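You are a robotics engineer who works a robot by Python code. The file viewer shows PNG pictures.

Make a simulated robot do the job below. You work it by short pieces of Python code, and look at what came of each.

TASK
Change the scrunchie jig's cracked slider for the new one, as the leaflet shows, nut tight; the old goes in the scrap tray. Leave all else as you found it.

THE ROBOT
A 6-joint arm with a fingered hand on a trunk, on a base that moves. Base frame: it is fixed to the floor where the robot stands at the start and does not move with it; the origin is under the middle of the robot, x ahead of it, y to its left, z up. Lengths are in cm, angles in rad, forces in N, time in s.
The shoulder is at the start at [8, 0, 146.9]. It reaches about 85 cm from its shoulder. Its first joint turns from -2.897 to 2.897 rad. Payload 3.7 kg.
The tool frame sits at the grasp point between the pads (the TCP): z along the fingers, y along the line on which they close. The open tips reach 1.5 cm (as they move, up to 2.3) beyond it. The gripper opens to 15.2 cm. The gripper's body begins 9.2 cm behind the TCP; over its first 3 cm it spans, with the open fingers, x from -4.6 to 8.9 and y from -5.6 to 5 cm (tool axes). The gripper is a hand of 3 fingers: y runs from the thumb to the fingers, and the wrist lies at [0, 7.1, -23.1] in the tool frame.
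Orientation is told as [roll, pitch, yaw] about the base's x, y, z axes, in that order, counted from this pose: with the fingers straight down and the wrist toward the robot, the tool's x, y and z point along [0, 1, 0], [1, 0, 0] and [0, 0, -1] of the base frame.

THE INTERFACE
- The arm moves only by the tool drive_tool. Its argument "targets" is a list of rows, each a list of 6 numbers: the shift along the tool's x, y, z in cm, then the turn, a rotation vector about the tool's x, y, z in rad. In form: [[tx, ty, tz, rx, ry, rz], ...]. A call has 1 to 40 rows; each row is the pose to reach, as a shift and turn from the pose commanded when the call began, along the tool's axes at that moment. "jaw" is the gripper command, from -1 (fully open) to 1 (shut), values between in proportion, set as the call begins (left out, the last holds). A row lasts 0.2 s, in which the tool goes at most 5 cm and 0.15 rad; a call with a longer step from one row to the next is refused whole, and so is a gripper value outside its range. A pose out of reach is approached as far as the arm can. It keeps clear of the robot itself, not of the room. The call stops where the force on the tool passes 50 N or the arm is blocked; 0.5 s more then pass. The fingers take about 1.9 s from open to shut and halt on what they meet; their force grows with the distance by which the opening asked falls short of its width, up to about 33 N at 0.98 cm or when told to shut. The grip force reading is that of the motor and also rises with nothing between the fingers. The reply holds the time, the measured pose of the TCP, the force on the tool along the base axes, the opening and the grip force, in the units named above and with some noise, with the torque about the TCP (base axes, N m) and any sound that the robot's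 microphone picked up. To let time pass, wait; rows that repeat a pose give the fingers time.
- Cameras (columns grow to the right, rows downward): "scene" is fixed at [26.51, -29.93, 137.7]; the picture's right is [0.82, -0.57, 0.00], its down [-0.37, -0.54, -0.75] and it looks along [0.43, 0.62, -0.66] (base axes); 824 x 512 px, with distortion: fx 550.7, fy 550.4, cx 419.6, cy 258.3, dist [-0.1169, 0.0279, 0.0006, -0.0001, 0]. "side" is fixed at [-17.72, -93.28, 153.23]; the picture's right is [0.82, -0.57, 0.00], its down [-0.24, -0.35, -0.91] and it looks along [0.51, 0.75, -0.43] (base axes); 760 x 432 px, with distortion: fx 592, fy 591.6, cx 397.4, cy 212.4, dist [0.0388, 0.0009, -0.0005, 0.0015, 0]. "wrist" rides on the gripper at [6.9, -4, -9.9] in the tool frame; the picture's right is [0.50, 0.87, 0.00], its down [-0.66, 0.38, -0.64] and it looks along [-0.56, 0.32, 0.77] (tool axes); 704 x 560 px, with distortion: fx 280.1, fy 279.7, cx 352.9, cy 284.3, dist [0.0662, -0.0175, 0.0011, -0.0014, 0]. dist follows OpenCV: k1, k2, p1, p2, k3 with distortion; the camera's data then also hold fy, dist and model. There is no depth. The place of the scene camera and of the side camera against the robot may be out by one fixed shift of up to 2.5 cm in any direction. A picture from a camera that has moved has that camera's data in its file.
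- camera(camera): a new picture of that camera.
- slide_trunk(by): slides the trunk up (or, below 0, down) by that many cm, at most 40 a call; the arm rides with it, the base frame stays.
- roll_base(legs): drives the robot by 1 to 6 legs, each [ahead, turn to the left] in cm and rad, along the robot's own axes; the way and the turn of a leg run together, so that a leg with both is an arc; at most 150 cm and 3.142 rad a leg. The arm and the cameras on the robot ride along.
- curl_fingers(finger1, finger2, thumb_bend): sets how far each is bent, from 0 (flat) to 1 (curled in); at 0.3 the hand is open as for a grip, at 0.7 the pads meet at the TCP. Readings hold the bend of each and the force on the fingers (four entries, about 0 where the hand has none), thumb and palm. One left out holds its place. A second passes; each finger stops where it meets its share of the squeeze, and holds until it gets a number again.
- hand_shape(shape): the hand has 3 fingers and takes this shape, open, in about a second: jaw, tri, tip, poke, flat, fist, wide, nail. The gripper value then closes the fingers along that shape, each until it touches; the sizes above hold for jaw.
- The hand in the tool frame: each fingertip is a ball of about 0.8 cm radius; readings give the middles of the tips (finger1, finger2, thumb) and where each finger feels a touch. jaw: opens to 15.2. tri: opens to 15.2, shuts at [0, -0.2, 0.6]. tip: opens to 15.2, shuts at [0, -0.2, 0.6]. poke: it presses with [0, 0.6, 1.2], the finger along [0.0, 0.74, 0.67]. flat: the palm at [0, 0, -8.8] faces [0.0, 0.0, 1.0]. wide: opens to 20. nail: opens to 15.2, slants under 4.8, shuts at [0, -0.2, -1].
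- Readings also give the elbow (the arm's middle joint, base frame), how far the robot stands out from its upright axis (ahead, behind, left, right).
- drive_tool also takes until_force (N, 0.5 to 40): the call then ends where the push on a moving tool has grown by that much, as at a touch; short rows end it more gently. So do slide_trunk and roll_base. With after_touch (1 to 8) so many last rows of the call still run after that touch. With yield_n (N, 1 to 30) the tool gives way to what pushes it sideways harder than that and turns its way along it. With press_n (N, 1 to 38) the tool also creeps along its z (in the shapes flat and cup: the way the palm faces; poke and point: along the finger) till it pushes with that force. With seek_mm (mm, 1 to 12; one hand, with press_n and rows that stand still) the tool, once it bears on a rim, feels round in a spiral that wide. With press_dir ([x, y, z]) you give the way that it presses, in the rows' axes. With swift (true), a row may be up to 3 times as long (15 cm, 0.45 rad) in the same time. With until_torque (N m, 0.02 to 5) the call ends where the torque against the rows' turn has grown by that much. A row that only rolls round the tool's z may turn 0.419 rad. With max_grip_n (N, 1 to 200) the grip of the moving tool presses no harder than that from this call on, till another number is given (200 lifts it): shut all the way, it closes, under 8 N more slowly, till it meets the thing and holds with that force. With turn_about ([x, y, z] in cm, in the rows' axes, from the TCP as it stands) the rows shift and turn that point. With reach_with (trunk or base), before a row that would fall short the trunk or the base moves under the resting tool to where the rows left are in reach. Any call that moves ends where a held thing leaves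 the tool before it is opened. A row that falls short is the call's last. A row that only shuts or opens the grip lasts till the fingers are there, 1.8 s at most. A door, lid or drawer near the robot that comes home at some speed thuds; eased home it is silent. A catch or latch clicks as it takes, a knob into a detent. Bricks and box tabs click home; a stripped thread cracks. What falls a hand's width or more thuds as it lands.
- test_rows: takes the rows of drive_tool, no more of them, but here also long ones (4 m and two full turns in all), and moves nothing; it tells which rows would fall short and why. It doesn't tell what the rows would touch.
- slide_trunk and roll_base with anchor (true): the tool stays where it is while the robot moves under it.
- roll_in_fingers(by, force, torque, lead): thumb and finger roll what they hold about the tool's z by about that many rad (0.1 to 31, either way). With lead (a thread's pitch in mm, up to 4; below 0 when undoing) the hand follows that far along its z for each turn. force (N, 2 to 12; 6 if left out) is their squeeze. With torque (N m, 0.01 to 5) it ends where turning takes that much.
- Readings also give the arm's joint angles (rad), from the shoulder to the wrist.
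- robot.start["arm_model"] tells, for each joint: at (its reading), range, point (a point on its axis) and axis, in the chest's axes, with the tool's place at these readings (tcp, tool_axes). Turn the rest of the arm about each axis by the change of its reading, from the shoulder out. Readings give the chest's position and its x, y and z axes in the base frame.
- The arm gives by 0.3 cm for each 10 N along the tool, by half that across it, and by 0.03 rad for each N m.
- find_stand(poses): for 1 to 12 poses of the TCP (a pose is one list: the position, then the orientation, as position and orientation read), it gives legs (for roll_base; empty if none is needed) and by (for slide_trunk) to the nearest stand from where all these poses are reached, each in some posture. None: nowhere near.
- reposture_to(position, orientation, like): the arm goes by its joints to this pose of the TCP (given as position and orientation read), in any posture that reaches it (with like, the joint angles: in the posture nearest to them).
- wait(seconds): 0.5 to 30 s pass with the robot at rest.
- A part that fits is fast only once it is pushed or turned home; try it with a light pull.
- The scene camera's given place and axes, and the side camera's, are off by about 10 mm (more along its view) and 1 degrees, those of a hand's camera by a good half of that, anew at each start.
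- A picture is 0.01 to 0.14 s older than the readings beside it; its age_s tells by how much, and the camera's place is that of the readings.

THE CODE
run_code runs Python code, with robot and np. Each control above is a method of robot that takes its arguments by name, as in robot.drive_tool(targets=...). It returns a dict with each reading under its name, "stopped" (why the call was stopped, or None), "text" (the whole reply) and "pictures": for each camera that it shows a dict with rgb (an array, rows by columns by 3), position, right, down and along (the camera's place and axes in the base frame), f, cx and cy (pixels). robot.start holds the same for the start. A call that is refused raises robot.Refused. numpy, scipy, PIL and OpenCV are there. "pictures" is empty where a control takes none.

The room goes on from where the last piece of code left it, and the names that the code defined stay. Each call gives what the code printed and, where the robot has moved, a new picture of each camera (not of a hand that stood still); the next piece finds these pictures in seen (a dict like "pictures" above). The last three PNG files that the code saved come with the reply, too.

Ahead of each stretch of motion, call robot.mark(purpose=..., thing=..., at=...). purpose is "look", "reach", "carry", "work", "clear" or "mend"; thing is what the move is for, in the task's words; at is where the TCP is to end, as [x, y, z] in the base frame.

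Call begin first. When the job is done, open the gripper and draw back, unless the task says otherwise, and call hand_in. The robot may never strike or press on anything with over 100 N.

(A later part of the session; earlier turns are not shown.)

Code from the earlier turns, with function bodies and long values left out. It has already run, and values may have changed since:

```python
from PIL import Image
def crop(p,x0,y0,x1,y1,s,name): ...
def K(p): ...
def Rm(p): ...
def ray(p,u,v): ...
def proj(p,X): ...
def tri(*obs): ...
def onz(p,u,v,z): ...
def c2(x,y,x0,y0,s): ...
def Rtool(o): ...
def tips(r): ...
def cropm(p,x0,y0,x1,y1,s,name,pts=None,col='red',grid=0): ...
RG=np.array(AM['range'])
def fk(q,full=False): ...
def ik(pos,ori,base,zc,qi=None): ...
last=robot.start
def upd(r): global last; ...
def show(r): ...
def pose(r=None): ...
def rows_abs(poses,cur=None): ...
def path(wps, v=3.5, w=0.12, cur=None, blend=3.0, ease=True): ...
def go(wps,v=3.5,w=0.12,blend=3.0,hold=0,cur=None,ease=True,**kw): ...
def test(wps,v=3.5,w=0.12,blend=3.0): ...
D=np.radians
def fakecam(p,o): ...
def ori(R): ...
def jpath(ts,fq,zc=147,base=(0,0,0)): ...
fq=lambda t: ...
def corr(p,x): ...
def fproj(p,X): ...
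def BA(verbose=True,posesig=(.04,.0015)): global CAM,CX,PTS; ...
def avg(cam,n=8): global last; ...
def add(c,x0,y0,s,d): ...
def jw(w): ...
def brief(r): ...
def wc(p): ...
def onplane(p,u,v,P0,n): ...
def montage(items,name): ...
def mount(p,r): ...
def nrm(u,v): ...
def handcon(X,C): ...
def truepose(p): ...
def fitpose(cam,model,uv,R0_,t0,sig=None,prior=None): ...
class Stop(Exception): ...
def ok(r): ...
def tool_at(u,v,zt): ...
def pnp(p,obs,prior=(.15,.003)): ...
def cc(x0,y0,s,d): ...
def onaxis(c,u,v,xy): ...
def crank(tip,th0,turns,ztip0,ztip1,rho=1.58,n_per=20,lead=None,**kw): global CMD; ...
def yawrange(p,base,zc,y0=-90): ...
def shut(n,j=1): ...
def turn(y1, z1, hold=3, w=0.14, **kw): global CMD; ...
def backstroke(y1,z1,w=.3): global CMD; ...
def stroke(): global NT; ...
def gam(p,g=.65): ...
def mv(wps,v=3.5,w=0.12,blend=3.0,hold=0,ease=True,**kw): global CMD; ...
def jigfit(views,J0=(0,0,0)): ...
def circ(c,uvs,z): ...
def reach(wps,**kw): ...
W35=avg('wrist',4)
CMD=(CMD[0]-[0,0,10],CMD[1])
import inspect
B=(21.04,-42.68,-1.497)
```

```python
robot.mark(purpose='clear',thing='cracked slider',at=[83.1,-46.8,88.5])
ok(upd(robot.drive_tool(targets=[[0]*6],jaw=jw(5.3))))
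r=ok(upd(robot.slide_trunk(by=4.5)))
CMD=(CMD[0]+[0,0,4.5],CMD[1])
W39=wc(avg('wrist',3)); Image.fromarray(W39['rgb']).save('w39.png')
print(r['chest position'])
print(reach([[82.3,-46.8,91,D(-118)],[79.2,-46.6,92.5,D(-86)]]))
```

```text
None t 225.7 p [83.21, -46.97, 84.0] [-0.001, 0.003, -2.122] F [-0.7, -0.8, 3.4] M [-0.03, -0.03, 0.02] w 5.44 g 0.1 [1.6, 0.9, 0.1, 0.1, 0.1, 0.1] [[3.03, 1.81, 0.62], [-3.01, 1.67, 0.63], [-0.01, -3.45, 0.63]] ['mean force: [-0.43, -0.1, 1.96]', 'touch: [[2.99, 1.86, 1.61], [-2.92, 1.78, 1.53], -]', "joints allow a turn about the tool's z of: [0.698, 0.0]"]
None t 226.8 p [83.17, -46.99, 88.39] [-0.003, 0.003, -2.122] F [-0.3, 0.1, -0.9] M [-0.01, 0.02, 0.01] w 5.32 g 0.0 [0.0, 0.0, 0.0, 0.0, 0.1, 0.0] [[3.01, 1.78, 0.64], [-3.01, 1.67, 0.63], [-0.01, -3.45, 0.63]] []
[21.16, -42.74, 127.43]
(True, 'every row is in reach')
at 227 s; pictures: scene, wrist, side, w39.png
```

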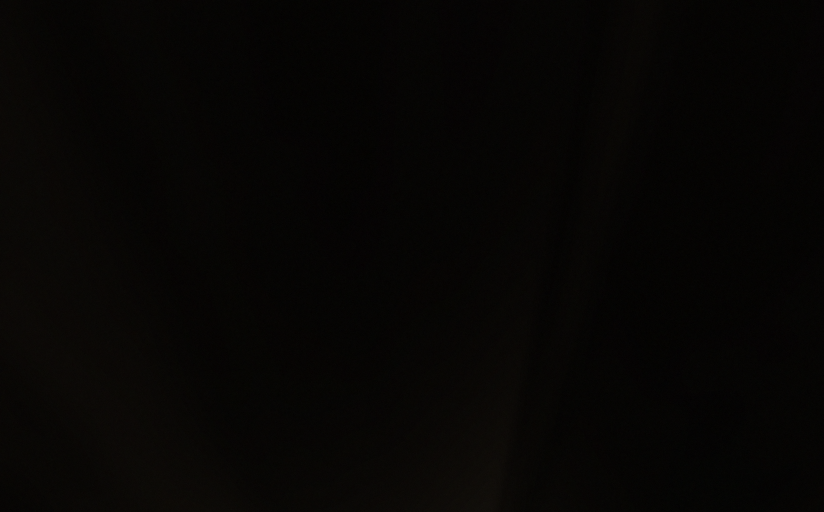

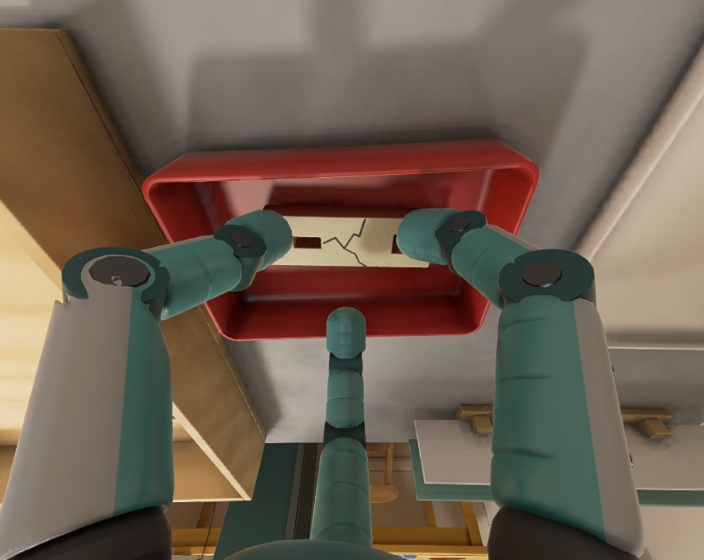

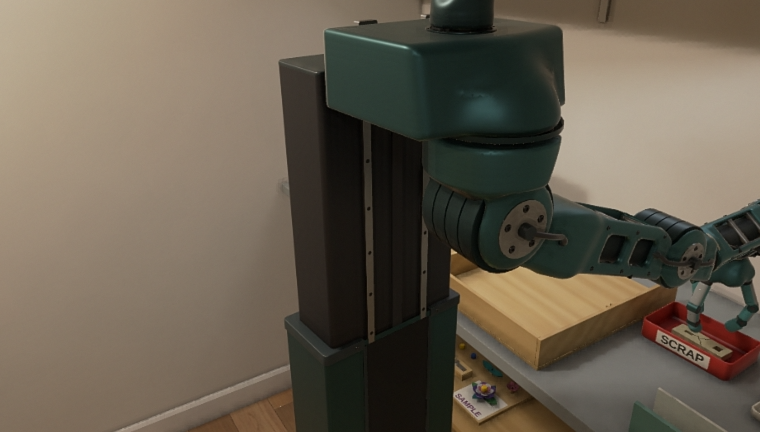

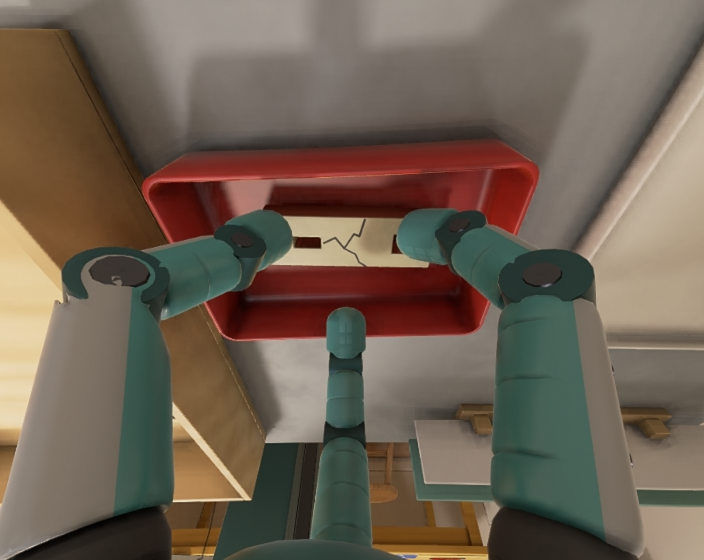

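```python
robot.mark(purpose='reach',thing='new slider',at=[79.6,-77.1,84.0])
ok(mv([[82.3,-46.8,90.5,D(-116)],[79.2,-46.6,91.5,D(-86)]],jaw=jw(6.8)))
r=ok(upd(robot.roll_base(legs=[[26,-0.074]])))
print(r['robot x, y, heading'],r['chest position'])
W40=wc(avg('wrist',8)); Image.fromarray(W40['rgb']).resize((1408,1120),Image.BICUBIC).save('w40.png')
CMD=(pose(r)[0],np.array([0,0,pose(r)[1][2]]))
```

```text
None t 228.5 p [79.32, -46.81, 91.52] [0.002, 0.004, -1.497] F [0.6, 0.4, 0.1] M [0.0, -0.03, 0.01] w 6.77 g 0.0 [0.0, 0.1, 0.1, 0.0, 0.0, 0.0] [[3.73, 2.18, 0.57], [-3.71, 2.08, 0.57], [-0.02, -4.2, 0.54]] ["joints allow a turn about the tool's z of: [1.396, 0.0]"]
None t 230.5 p [79.76, -77.0, 91.66] [-0.001, 0.002, -1.575] F [-0.2, -0.2, -0.3] M [-0.01, 0.02, -0.01] w 6.77 g 0.0 [0.0, 0.1, 0.1, 0.1, 0.1, 0.1] [[3.73, 2.18, 0.57], [-3.71, 2.08, 0.57], [-0.02, -4.2, 0.54]] []
[22.13, -68.56, -1.577] [21.94, -68.6, 127.56]
at 231 s; pictures: scene, wrist, side, w40.png
```

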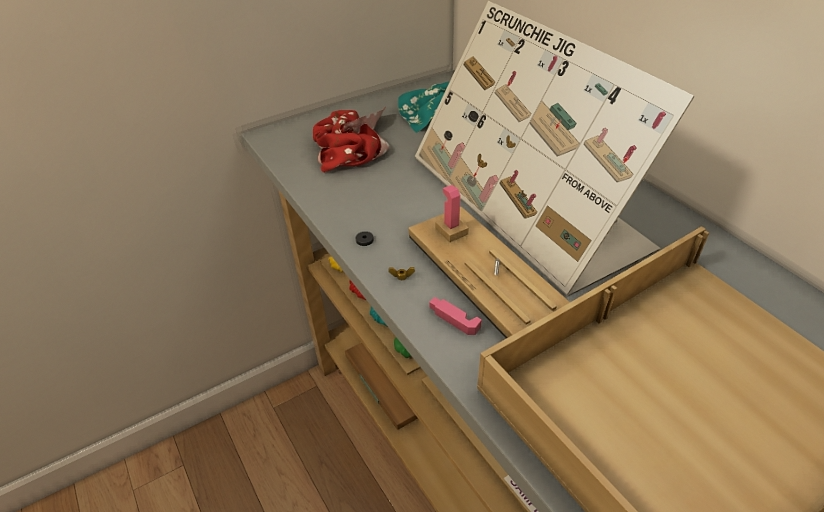

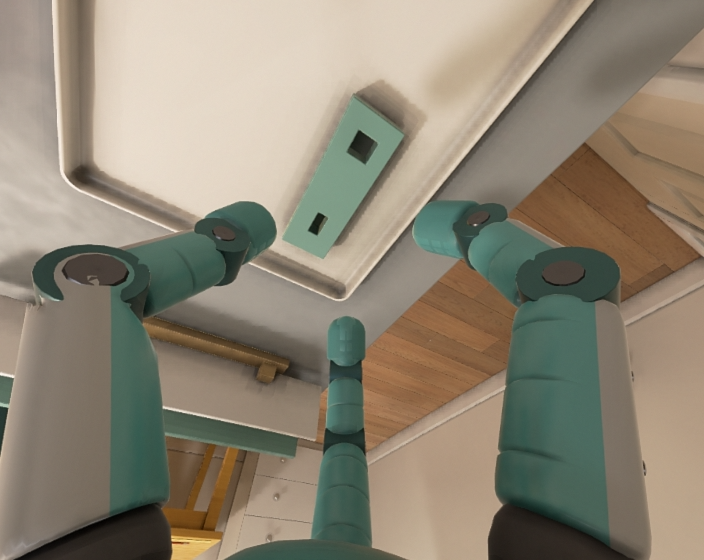

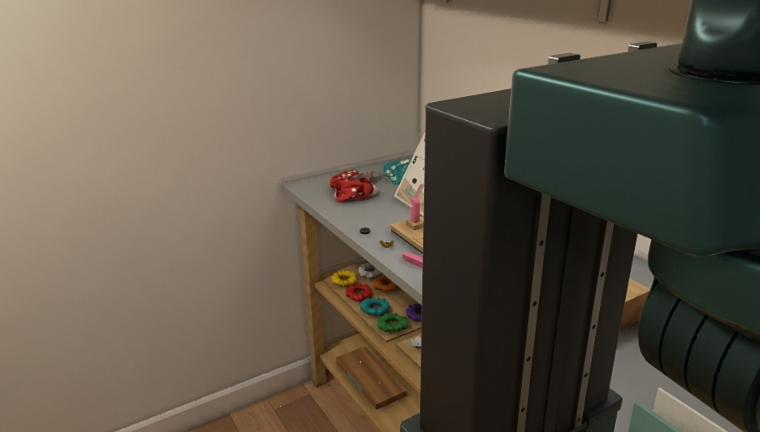

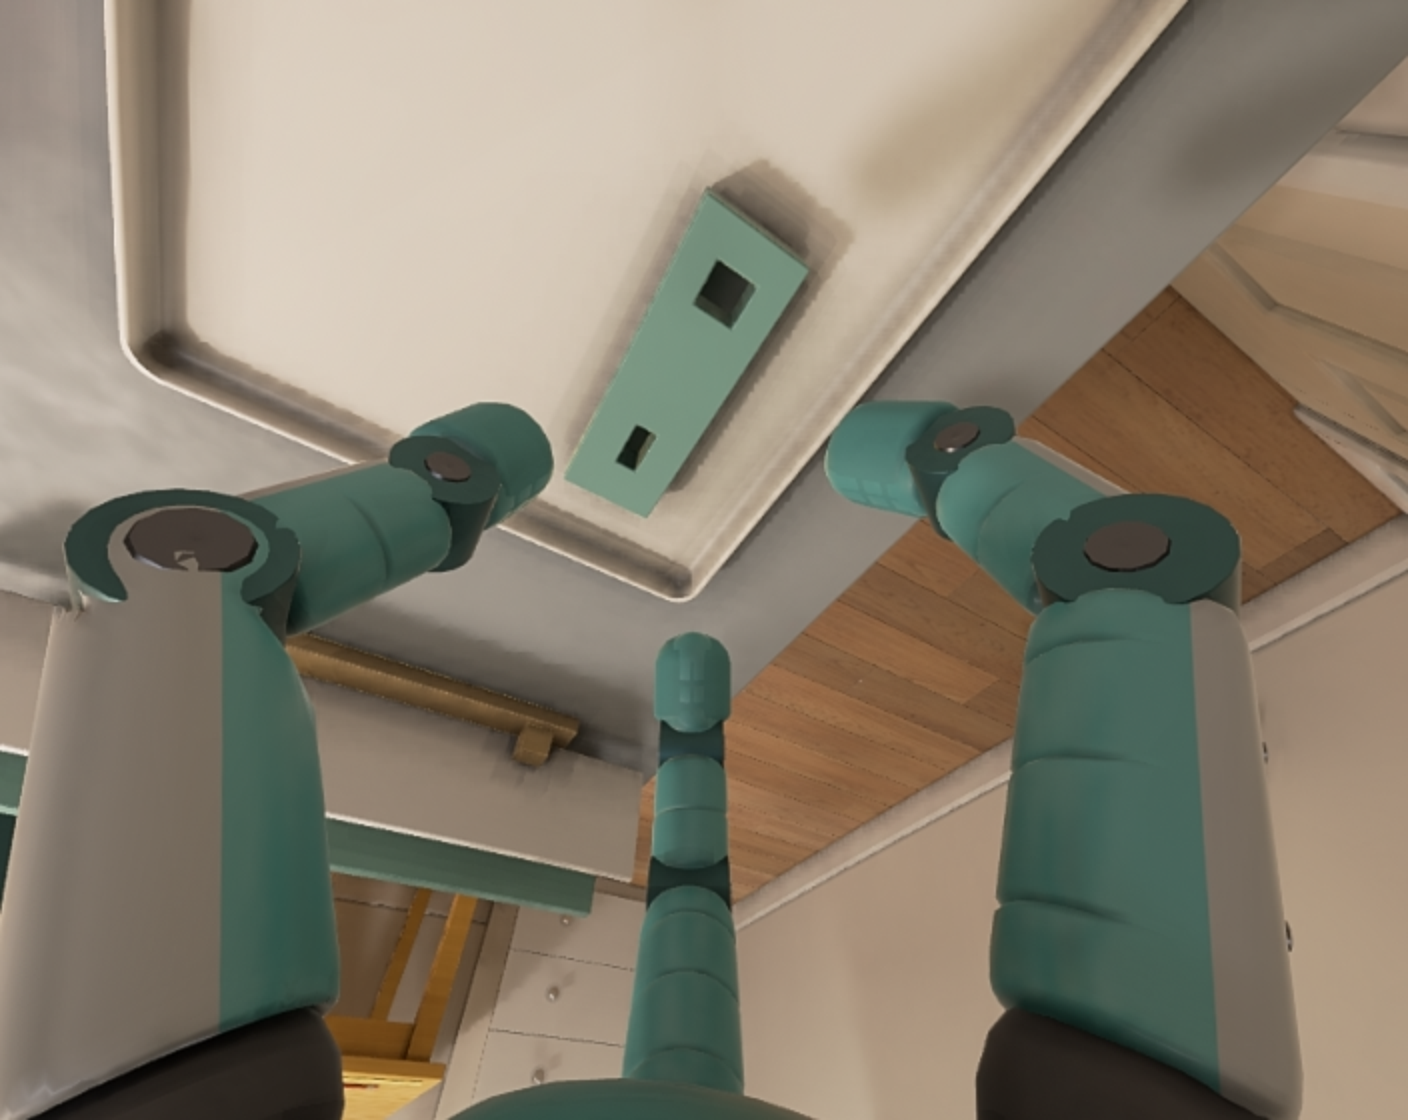

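```python
cropm(W40,270,80,420,270,6,'c1.png',grid=10)
S40=avg('scene',16)
crop(S40,410,0,700,300,4,'c2.png')
crop(S40,340,170,580,350,5,'c3.png')
print(W40['position'],W40['sd'])
```

```text
[ 86.89547357 -73.20161959 101.07582079] [1.42108547e-14 0.00000000e+00 1.42108547e-14]
at 231 s; pictures: c1.png, c2.png, c3.png
```

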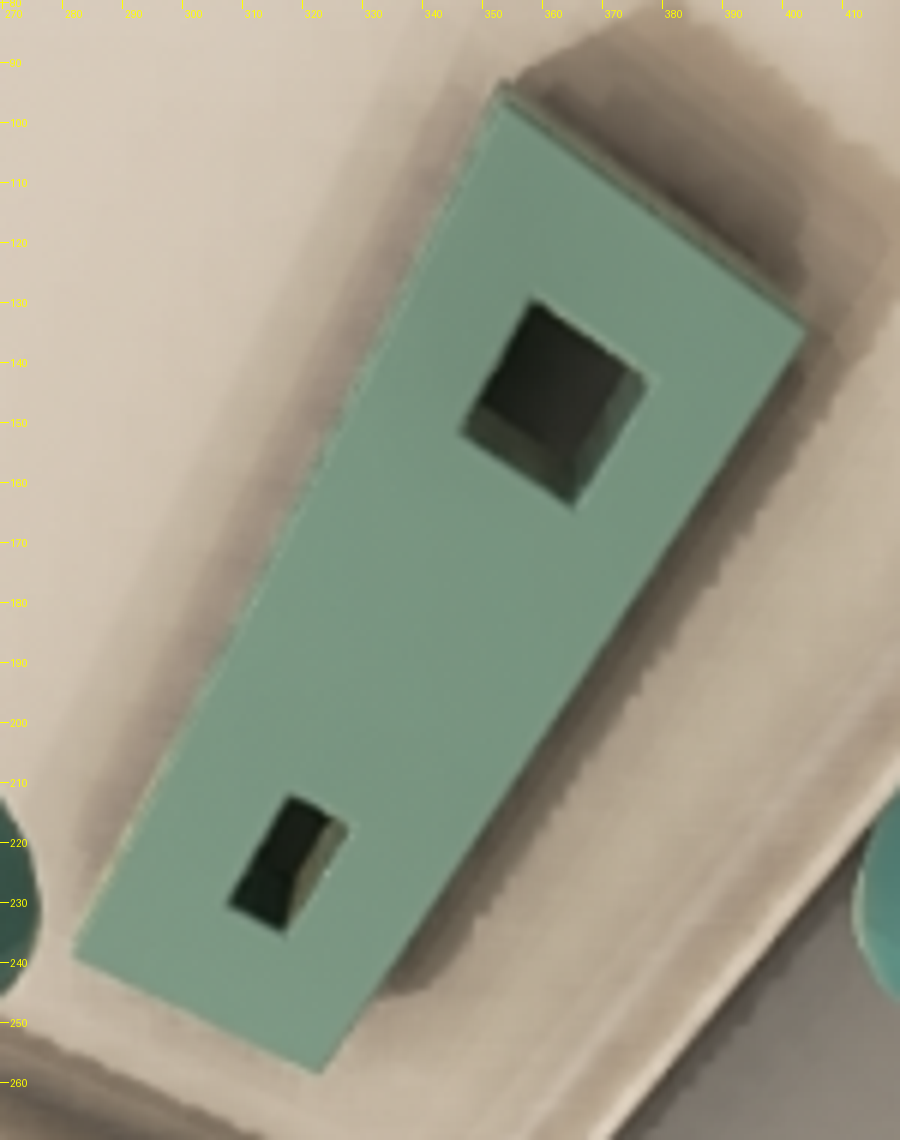

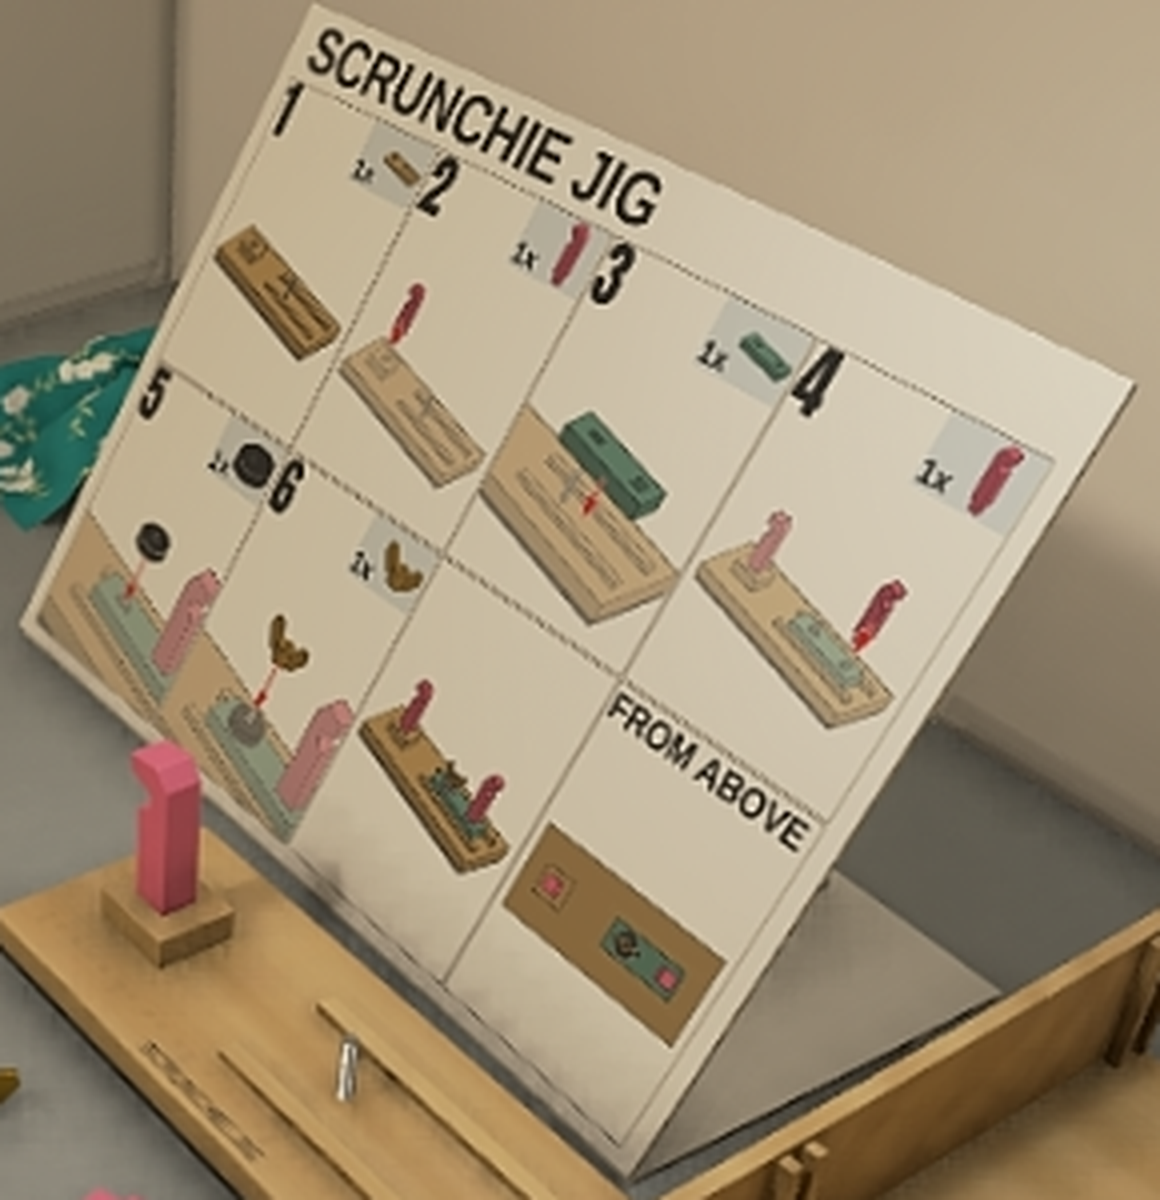

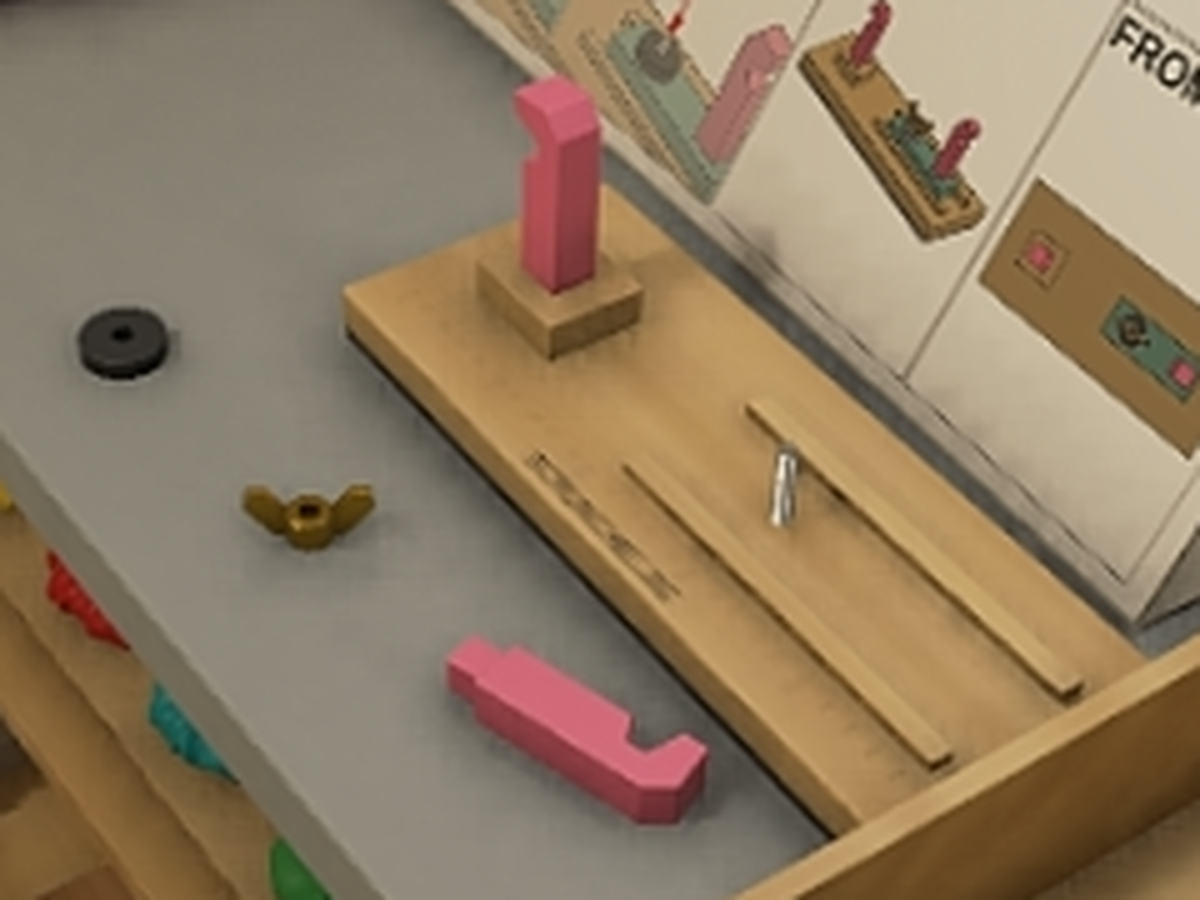

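```python
cs=[(500,95),(808,330),(320,1075),(72,955)];so=[(533,297),(650,380),(573,510),(458,432)];sl=[(290,793),(350,825),(285,937),(226,906)]
for z in (83.5,83.7,83.9):
    C=np.array([onz(W40,*c2(x,y,270,80,6),z) for x,y in cs]);So=np.array([onz(W40,*c2(x,y,270,80,6),z) for x,y in so]);Sl=np.array([onz(W40,*c2(x,y,270,80,6),z) for x,y in sl])
    d=(C[0]+C[1]-C[2]-C[3])/2
    print(z,C.mean(0),np.linalg.norm(C-np.roll(C,1,0),axis=1).round(2),np.degrees(np.arctan2(d[1],d[0])),So.mean(0),np.linalg.norm(So-np.roll(So,1,0),axis=1).round(2),Sl.mean(0),np.linalg.norm(Sl-np.roll(Sl,1,0),axis=1).round(2))
print(C)
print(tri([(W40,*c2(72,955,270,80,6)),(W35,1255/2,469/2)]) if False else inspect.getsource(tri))
print(onz(W40,380,262,83.1),onz(W40,450,183,83.1),onz(W40,340,301,83.1))
```

```text
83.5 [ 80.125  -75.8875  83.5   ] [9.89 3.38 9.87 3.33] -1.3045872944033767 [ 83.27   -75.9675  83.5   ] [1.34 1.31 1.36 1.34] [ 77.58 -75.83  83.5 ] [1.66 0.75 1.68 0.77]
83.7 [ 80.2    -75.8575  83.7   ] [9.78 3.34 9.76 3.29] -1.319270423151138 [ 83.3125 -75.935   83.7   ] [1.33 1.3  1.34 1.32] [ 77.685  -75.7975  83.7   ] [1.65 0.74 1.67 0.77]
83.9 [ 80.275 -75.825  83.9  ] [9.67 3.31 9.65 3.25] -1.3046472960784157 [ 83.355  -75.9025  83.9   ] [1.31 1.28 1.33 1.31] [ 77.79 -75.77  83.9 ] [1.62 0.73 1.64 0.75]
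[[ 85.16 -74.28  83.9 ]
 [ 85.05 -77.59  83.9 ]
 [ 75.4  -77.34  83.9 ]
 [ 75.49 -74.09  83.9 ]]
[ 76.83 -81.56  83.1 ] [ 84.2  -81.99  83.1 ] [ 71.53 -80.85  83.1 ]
at 231 s; pictures: none, as the robot has not moved
```

```python
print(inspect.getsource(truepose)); tp=truepose(W40); print(tp,CMD)
off=CMD[0]-np.array(tp[0]); print(off)
g=np.array([80.13,-76.73,84.0])+off*[1,1,0]
robot.mark(purpose='reach',thing='new slider',at=g.round(2).tolist())
ok(mv([[g[0],g[1],87.5,D(-91.3)],[g[0],g[1],85.6,D(-91.3)]],v=2.0))
W41=wc(avg('wrist',6)); Image.fromarray(W41['rgb']).resize((1408,1120),Image.BICUBIC).save('w41.png')
```

```text
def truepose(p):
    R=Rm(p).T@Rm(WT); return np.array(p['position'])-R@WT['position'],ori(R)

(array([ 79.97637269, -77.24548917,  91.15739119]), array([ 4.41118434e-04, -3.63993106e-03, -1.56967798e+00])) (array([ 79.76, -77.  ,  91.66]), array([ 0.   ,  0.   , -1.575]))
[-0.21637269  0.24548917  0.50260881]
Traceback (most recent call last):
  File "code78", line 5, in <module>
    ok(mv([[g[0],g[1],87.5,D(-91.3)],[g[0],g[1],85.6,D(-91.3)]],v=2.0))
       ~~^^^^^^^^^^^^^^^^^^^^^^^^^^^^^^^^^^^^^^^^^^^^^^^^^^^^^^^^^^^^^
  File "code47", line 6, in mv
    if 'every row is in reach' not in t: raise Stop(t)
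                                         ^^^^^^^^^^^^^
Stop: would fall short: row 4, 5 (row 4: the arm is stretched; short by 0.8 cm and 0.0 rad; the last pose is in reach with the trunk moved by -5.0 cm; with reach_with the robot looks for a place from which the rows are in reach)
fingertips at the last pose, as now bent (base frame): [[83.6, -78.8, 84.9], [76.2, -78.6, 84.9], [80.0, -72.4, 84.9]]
at 231 s; pictures: scene, wrist, side
```

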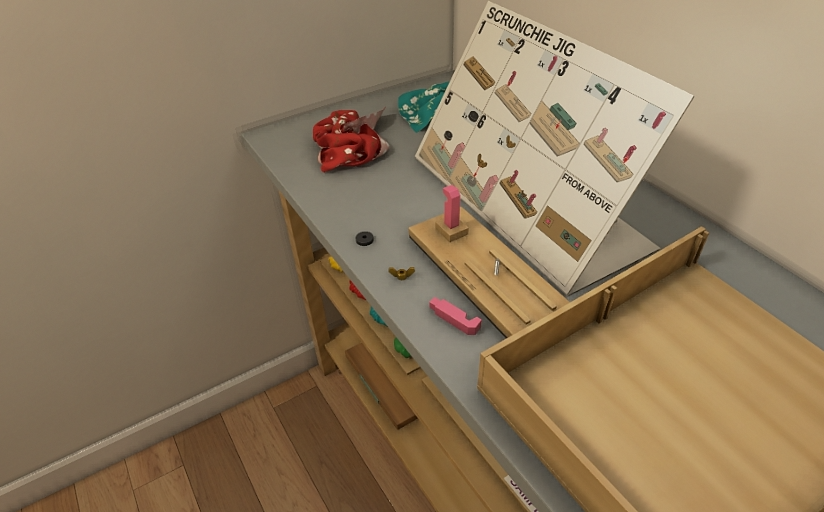

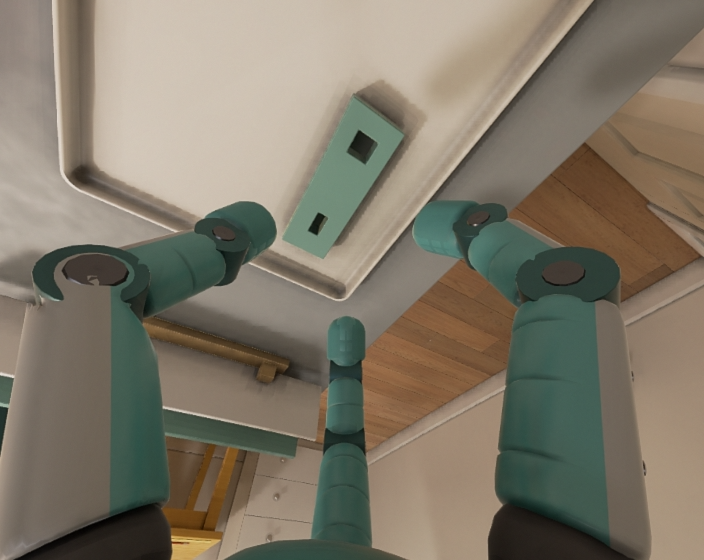

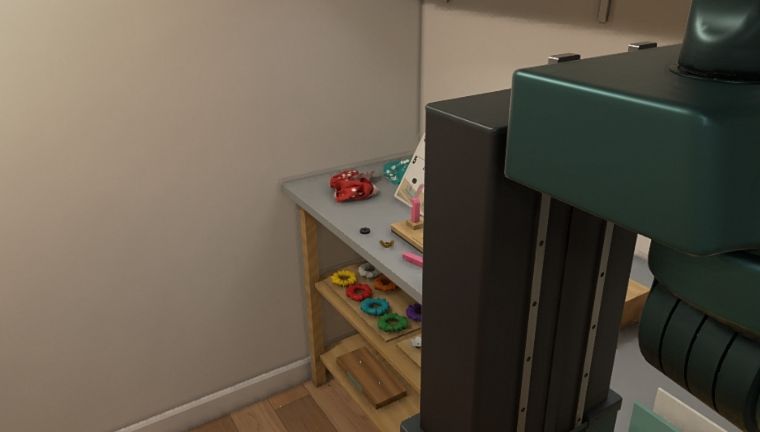

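```python
raw=avg('wrist',1); print(truepose(raw))
robot.mark(purpose='reach',thing='new slider',at=[80.13,-76.73,84.0])
r=ok(upd(robot.slide_trunk(by=-4.5)))
CMD=(CMD[0]+[0,0,-4.5],CMD[1])
off=CMD[0]-truepose(raw)[0]-[0,0,-4.5]; print(off)
g=np.array([80.13,-76.73,84.0])+off*[1,1,0]
ok(mv([[g[0],g[1],85.6,D(-91.3)]],v=1.0))
raw=avg('wrist',6);W41=wc(raw);print(truepose(raw)); Image.fromarray(W41['rgb']).resize((1408,1120),Image.BICUBIC).save('w41.png')
```

```text
(array([ 79.76378634, -76.93522564,  91.48578613]), array([ 1.96021896e-04,  7.14638313e-04, -1.57334656e+00]))
None t 231.7 p [79.78, -77.13, 87.16] [-0.001, 0.003, -1.575] F [-0.7, 0.3, 0.2] M [0.02, 0.03, -0.01] w 6.77 g 0.2 [0.1, 0.0, 0.1, 0.2, 0.2, 0.0] [[3.73, 2.18, 0.57], [-3.71, 2.08, 0.57], [-0.02, -4.2, 0.54]] []
[-0.00378634 -0.06477436  0.17421387]
None t 233.4 p [80.18, -76.92, 85.48] [-0.005, 0.003, -1.591] F [-0.3, -0.3, -0.8] M [-0.01, -0.02, 0.01] w 6.77 g 0.0 [0.0, 0.1, 0.1, 0.0, 0.1, 0.1] [[3.73, 2.18, 0.57], [-3.71, 2.08, 0.57], [-0.02, -4.2, 0.54]] ["joints allow a turn about the tool's z of: [1.396, 0.0]"]
(array([ 80.11187296, -77.00844676,  85.40273906]), array([-0.00221088,  0.00316295, -1.5908519 ]))
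at 233 s; pictures: scene, wrist, side, w41.png
```

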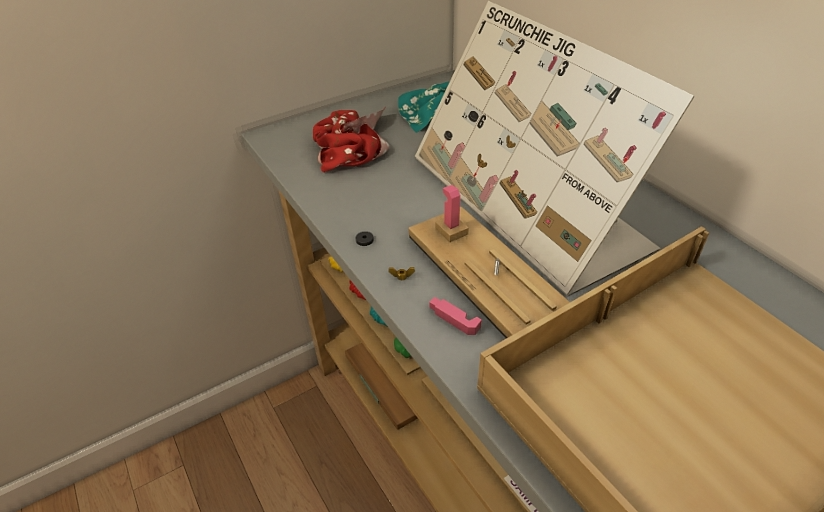

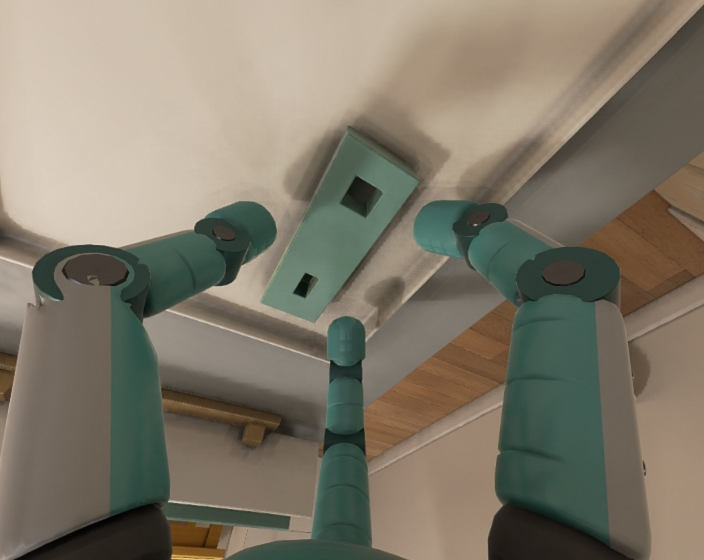

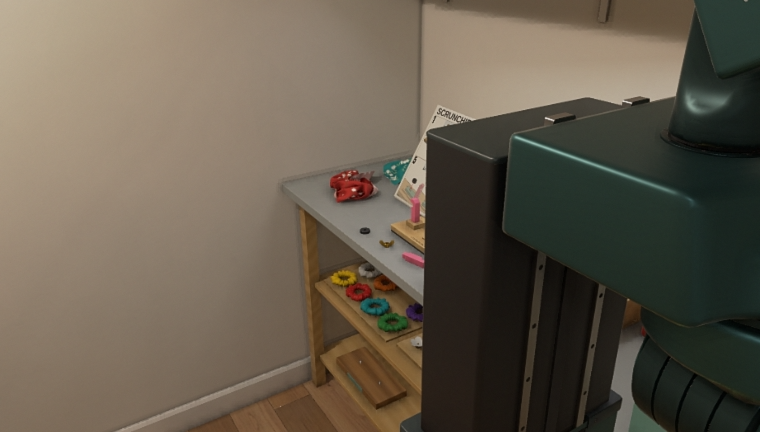

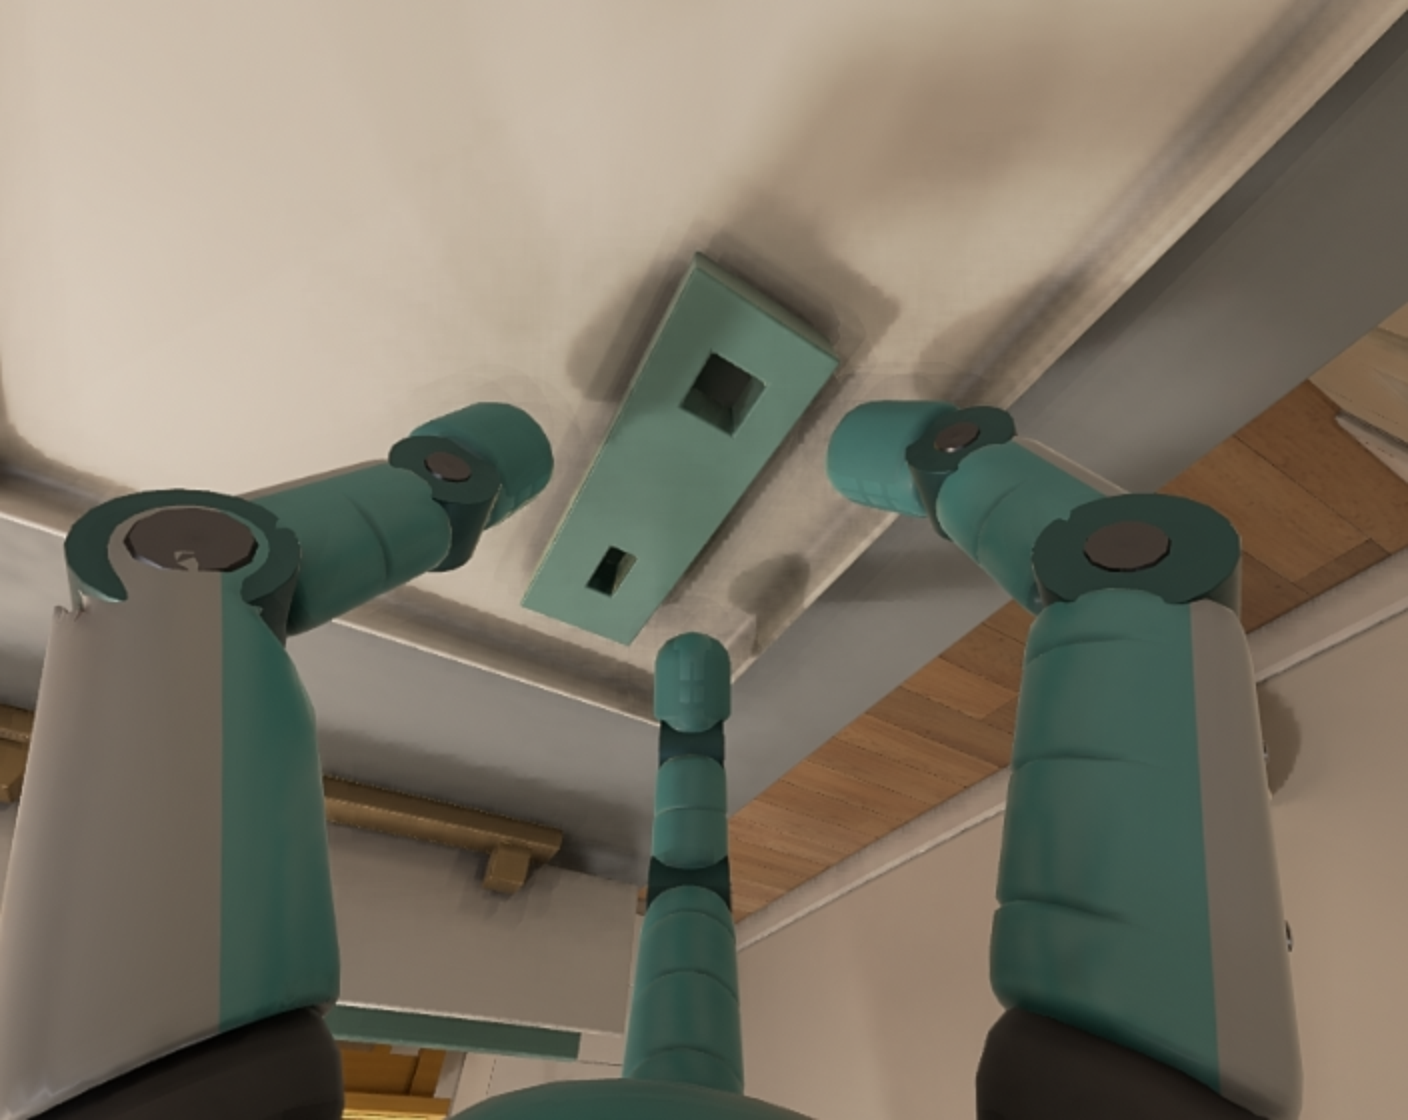

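```python
cropm(W41,250,115,430,335,5,'c1.png',grid=10)
c41=[(697/2,266/2),(838/2,366/2),(628/2,645/2),(521/2,603/2)]
for a,b in zip(cs,c41): print(tri((W40,*c2(*a,270,80,6)),(W41,*b)))
for z in (83.5,83.7):
    C=np.array([onz(W41,*b,z) for b in c41]); print(z,C.mean(0),np.linalg.norm(C-np.roll(C,1,0),axis=1).round(2))
print([tool_at(*b,85.4-83.6).round(2) for b in c41])
```

```text
(array([ 85.24, -74.33,  84.43]), [0.08, 0.08])
(array([ 85.16, -77.36,  84.81]), [0.01, 0.01])
(array([ 75.36, -77.41,  83.81]), [0.05, 0.05])
(array([ 75.28, -74.17,  83.57]), [0.06, 0.06])
83.5 [ 80.0475 -76.0425  83.5   ] [9.88 3.38 9.85 3.34]
83.7 [ 80.1775 -75.995   83.7   ] [9.71 3.33 9.68 3.28]
[array([ 4.94, -2.62,  1.8 ]), array([4.81, 0.74, 1.8 ]), array([-4.94,  0.62,  1.8 ]), array([-4.83, -2.69,  1.8 ])]
at 233 s; pictures: c1.png
```

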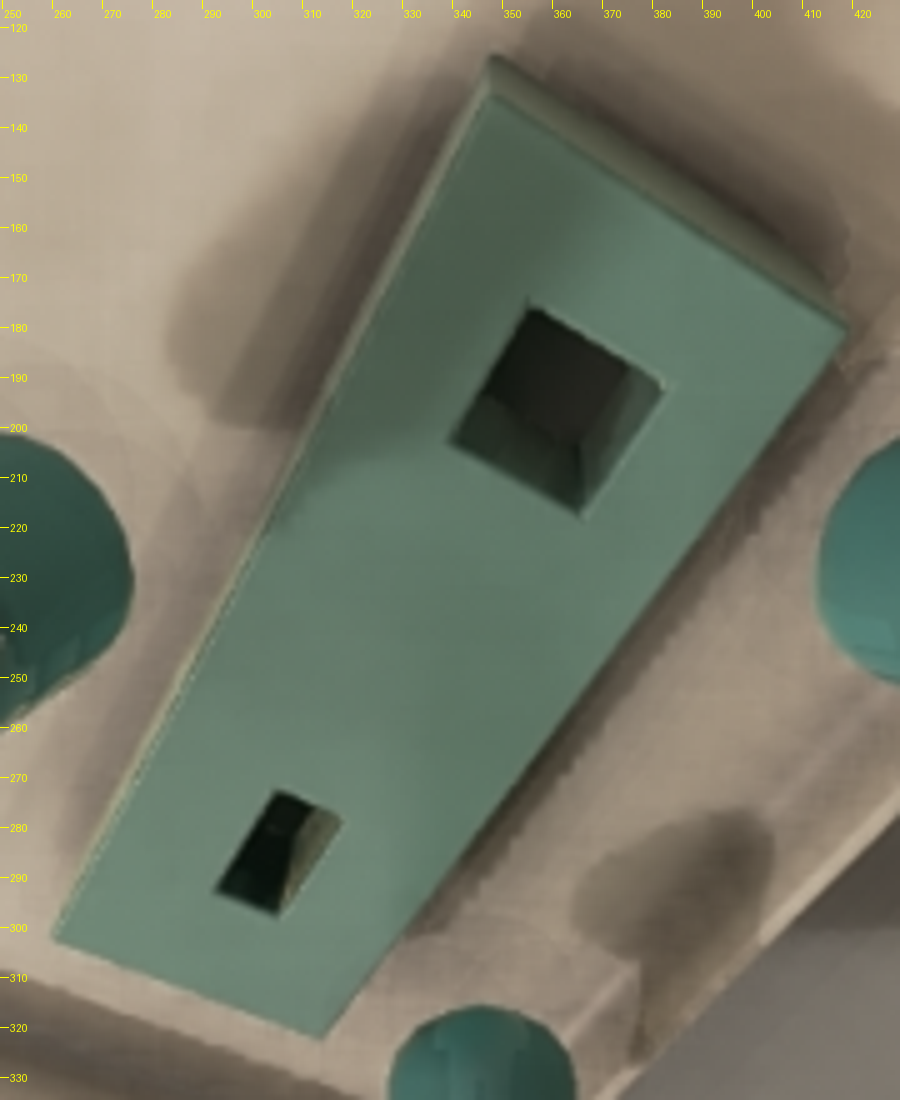

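```python
g=CMD[0]+[0,0.2,0]
r=mv([[g[0],g[1],84.1,D(-91.0)]],v=0.5,until_force=2.0); brief(r)
if r['stopped'] is None and r['contact_force'][2]<1.5:
    r=ok(shut(9))
    r=ok(upd(robot.drive_tool(targets=[[0]*6]*2)))
W42=wc(avg('wrist',4)); Image.fromarray(W42['rgb']).resize((1408,1120),Image.BICUBIC).save('w42.png')
```

```text
None t 234.7 p [80.19, -76.72, 83.97] [-0.003, 0.003, -1.591] F [-0.9, -0.6, -0.7] M [-0.01, -0.01, 0.0] w 6.77 g 0.1 [0.3, 0.0, 0.0, 0.1, 0.0, 0.1] [[3.73, 2.18, 0.57], [-3.71, 2.08, 0.57], [-0.02, -4.2, 0.54]] ["joints allow a turn about the tool's z of: [1.396, 0.0]"]
None t 236.0 p [80.21, -76.75, 84.0] [-0.001, 0.004, -1.593] F [0.9, 0.0, 1.4] M [-0.06, -0.04, 0.0] w 4.57 g 3.7 [2.3, 0.2, 0.1, 0.0, 0.9, 0.0] [[2.65, 1.42, 0.68], [-2.8, 1.66, 0.66], [0.01, -3.37, 0.71]] ['mean force: [0.12, -0.09, 0.92]', 'touch: [[2.62, 1.36, 1.22], -, [-0.02, -2.63, 0.67]]', "joints allow a turn about the tool's z of: [1.396, 0.0]"]
None t 236.9 p [80.17, -76.72, 83.92] [-0.003, 0.004, -1.593] F [0.7, -0.3, -0.8] M [-0.01, 0.01, 0.03] w 4.5 g 9.3 [5.1, 4.9, 0.0, 0.0, 9.9, 0.0] [[2.27, 1.37, 0.47], [-2.28, 1.27, 0.5], [0.04, -3.19, 0.63]] ['mean force: [0.0, -0.17, 0.15]', 'touch: [[2.23, 0.88, 0.45], [-2.26, 0.74, 0.48], [-0.01, -2.65, 0.61]]', "joints allow a turn about the tool's z of: [1.396, 0.0]"]
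at 237 s; pictures: scene, wrist, side, w42.png
```

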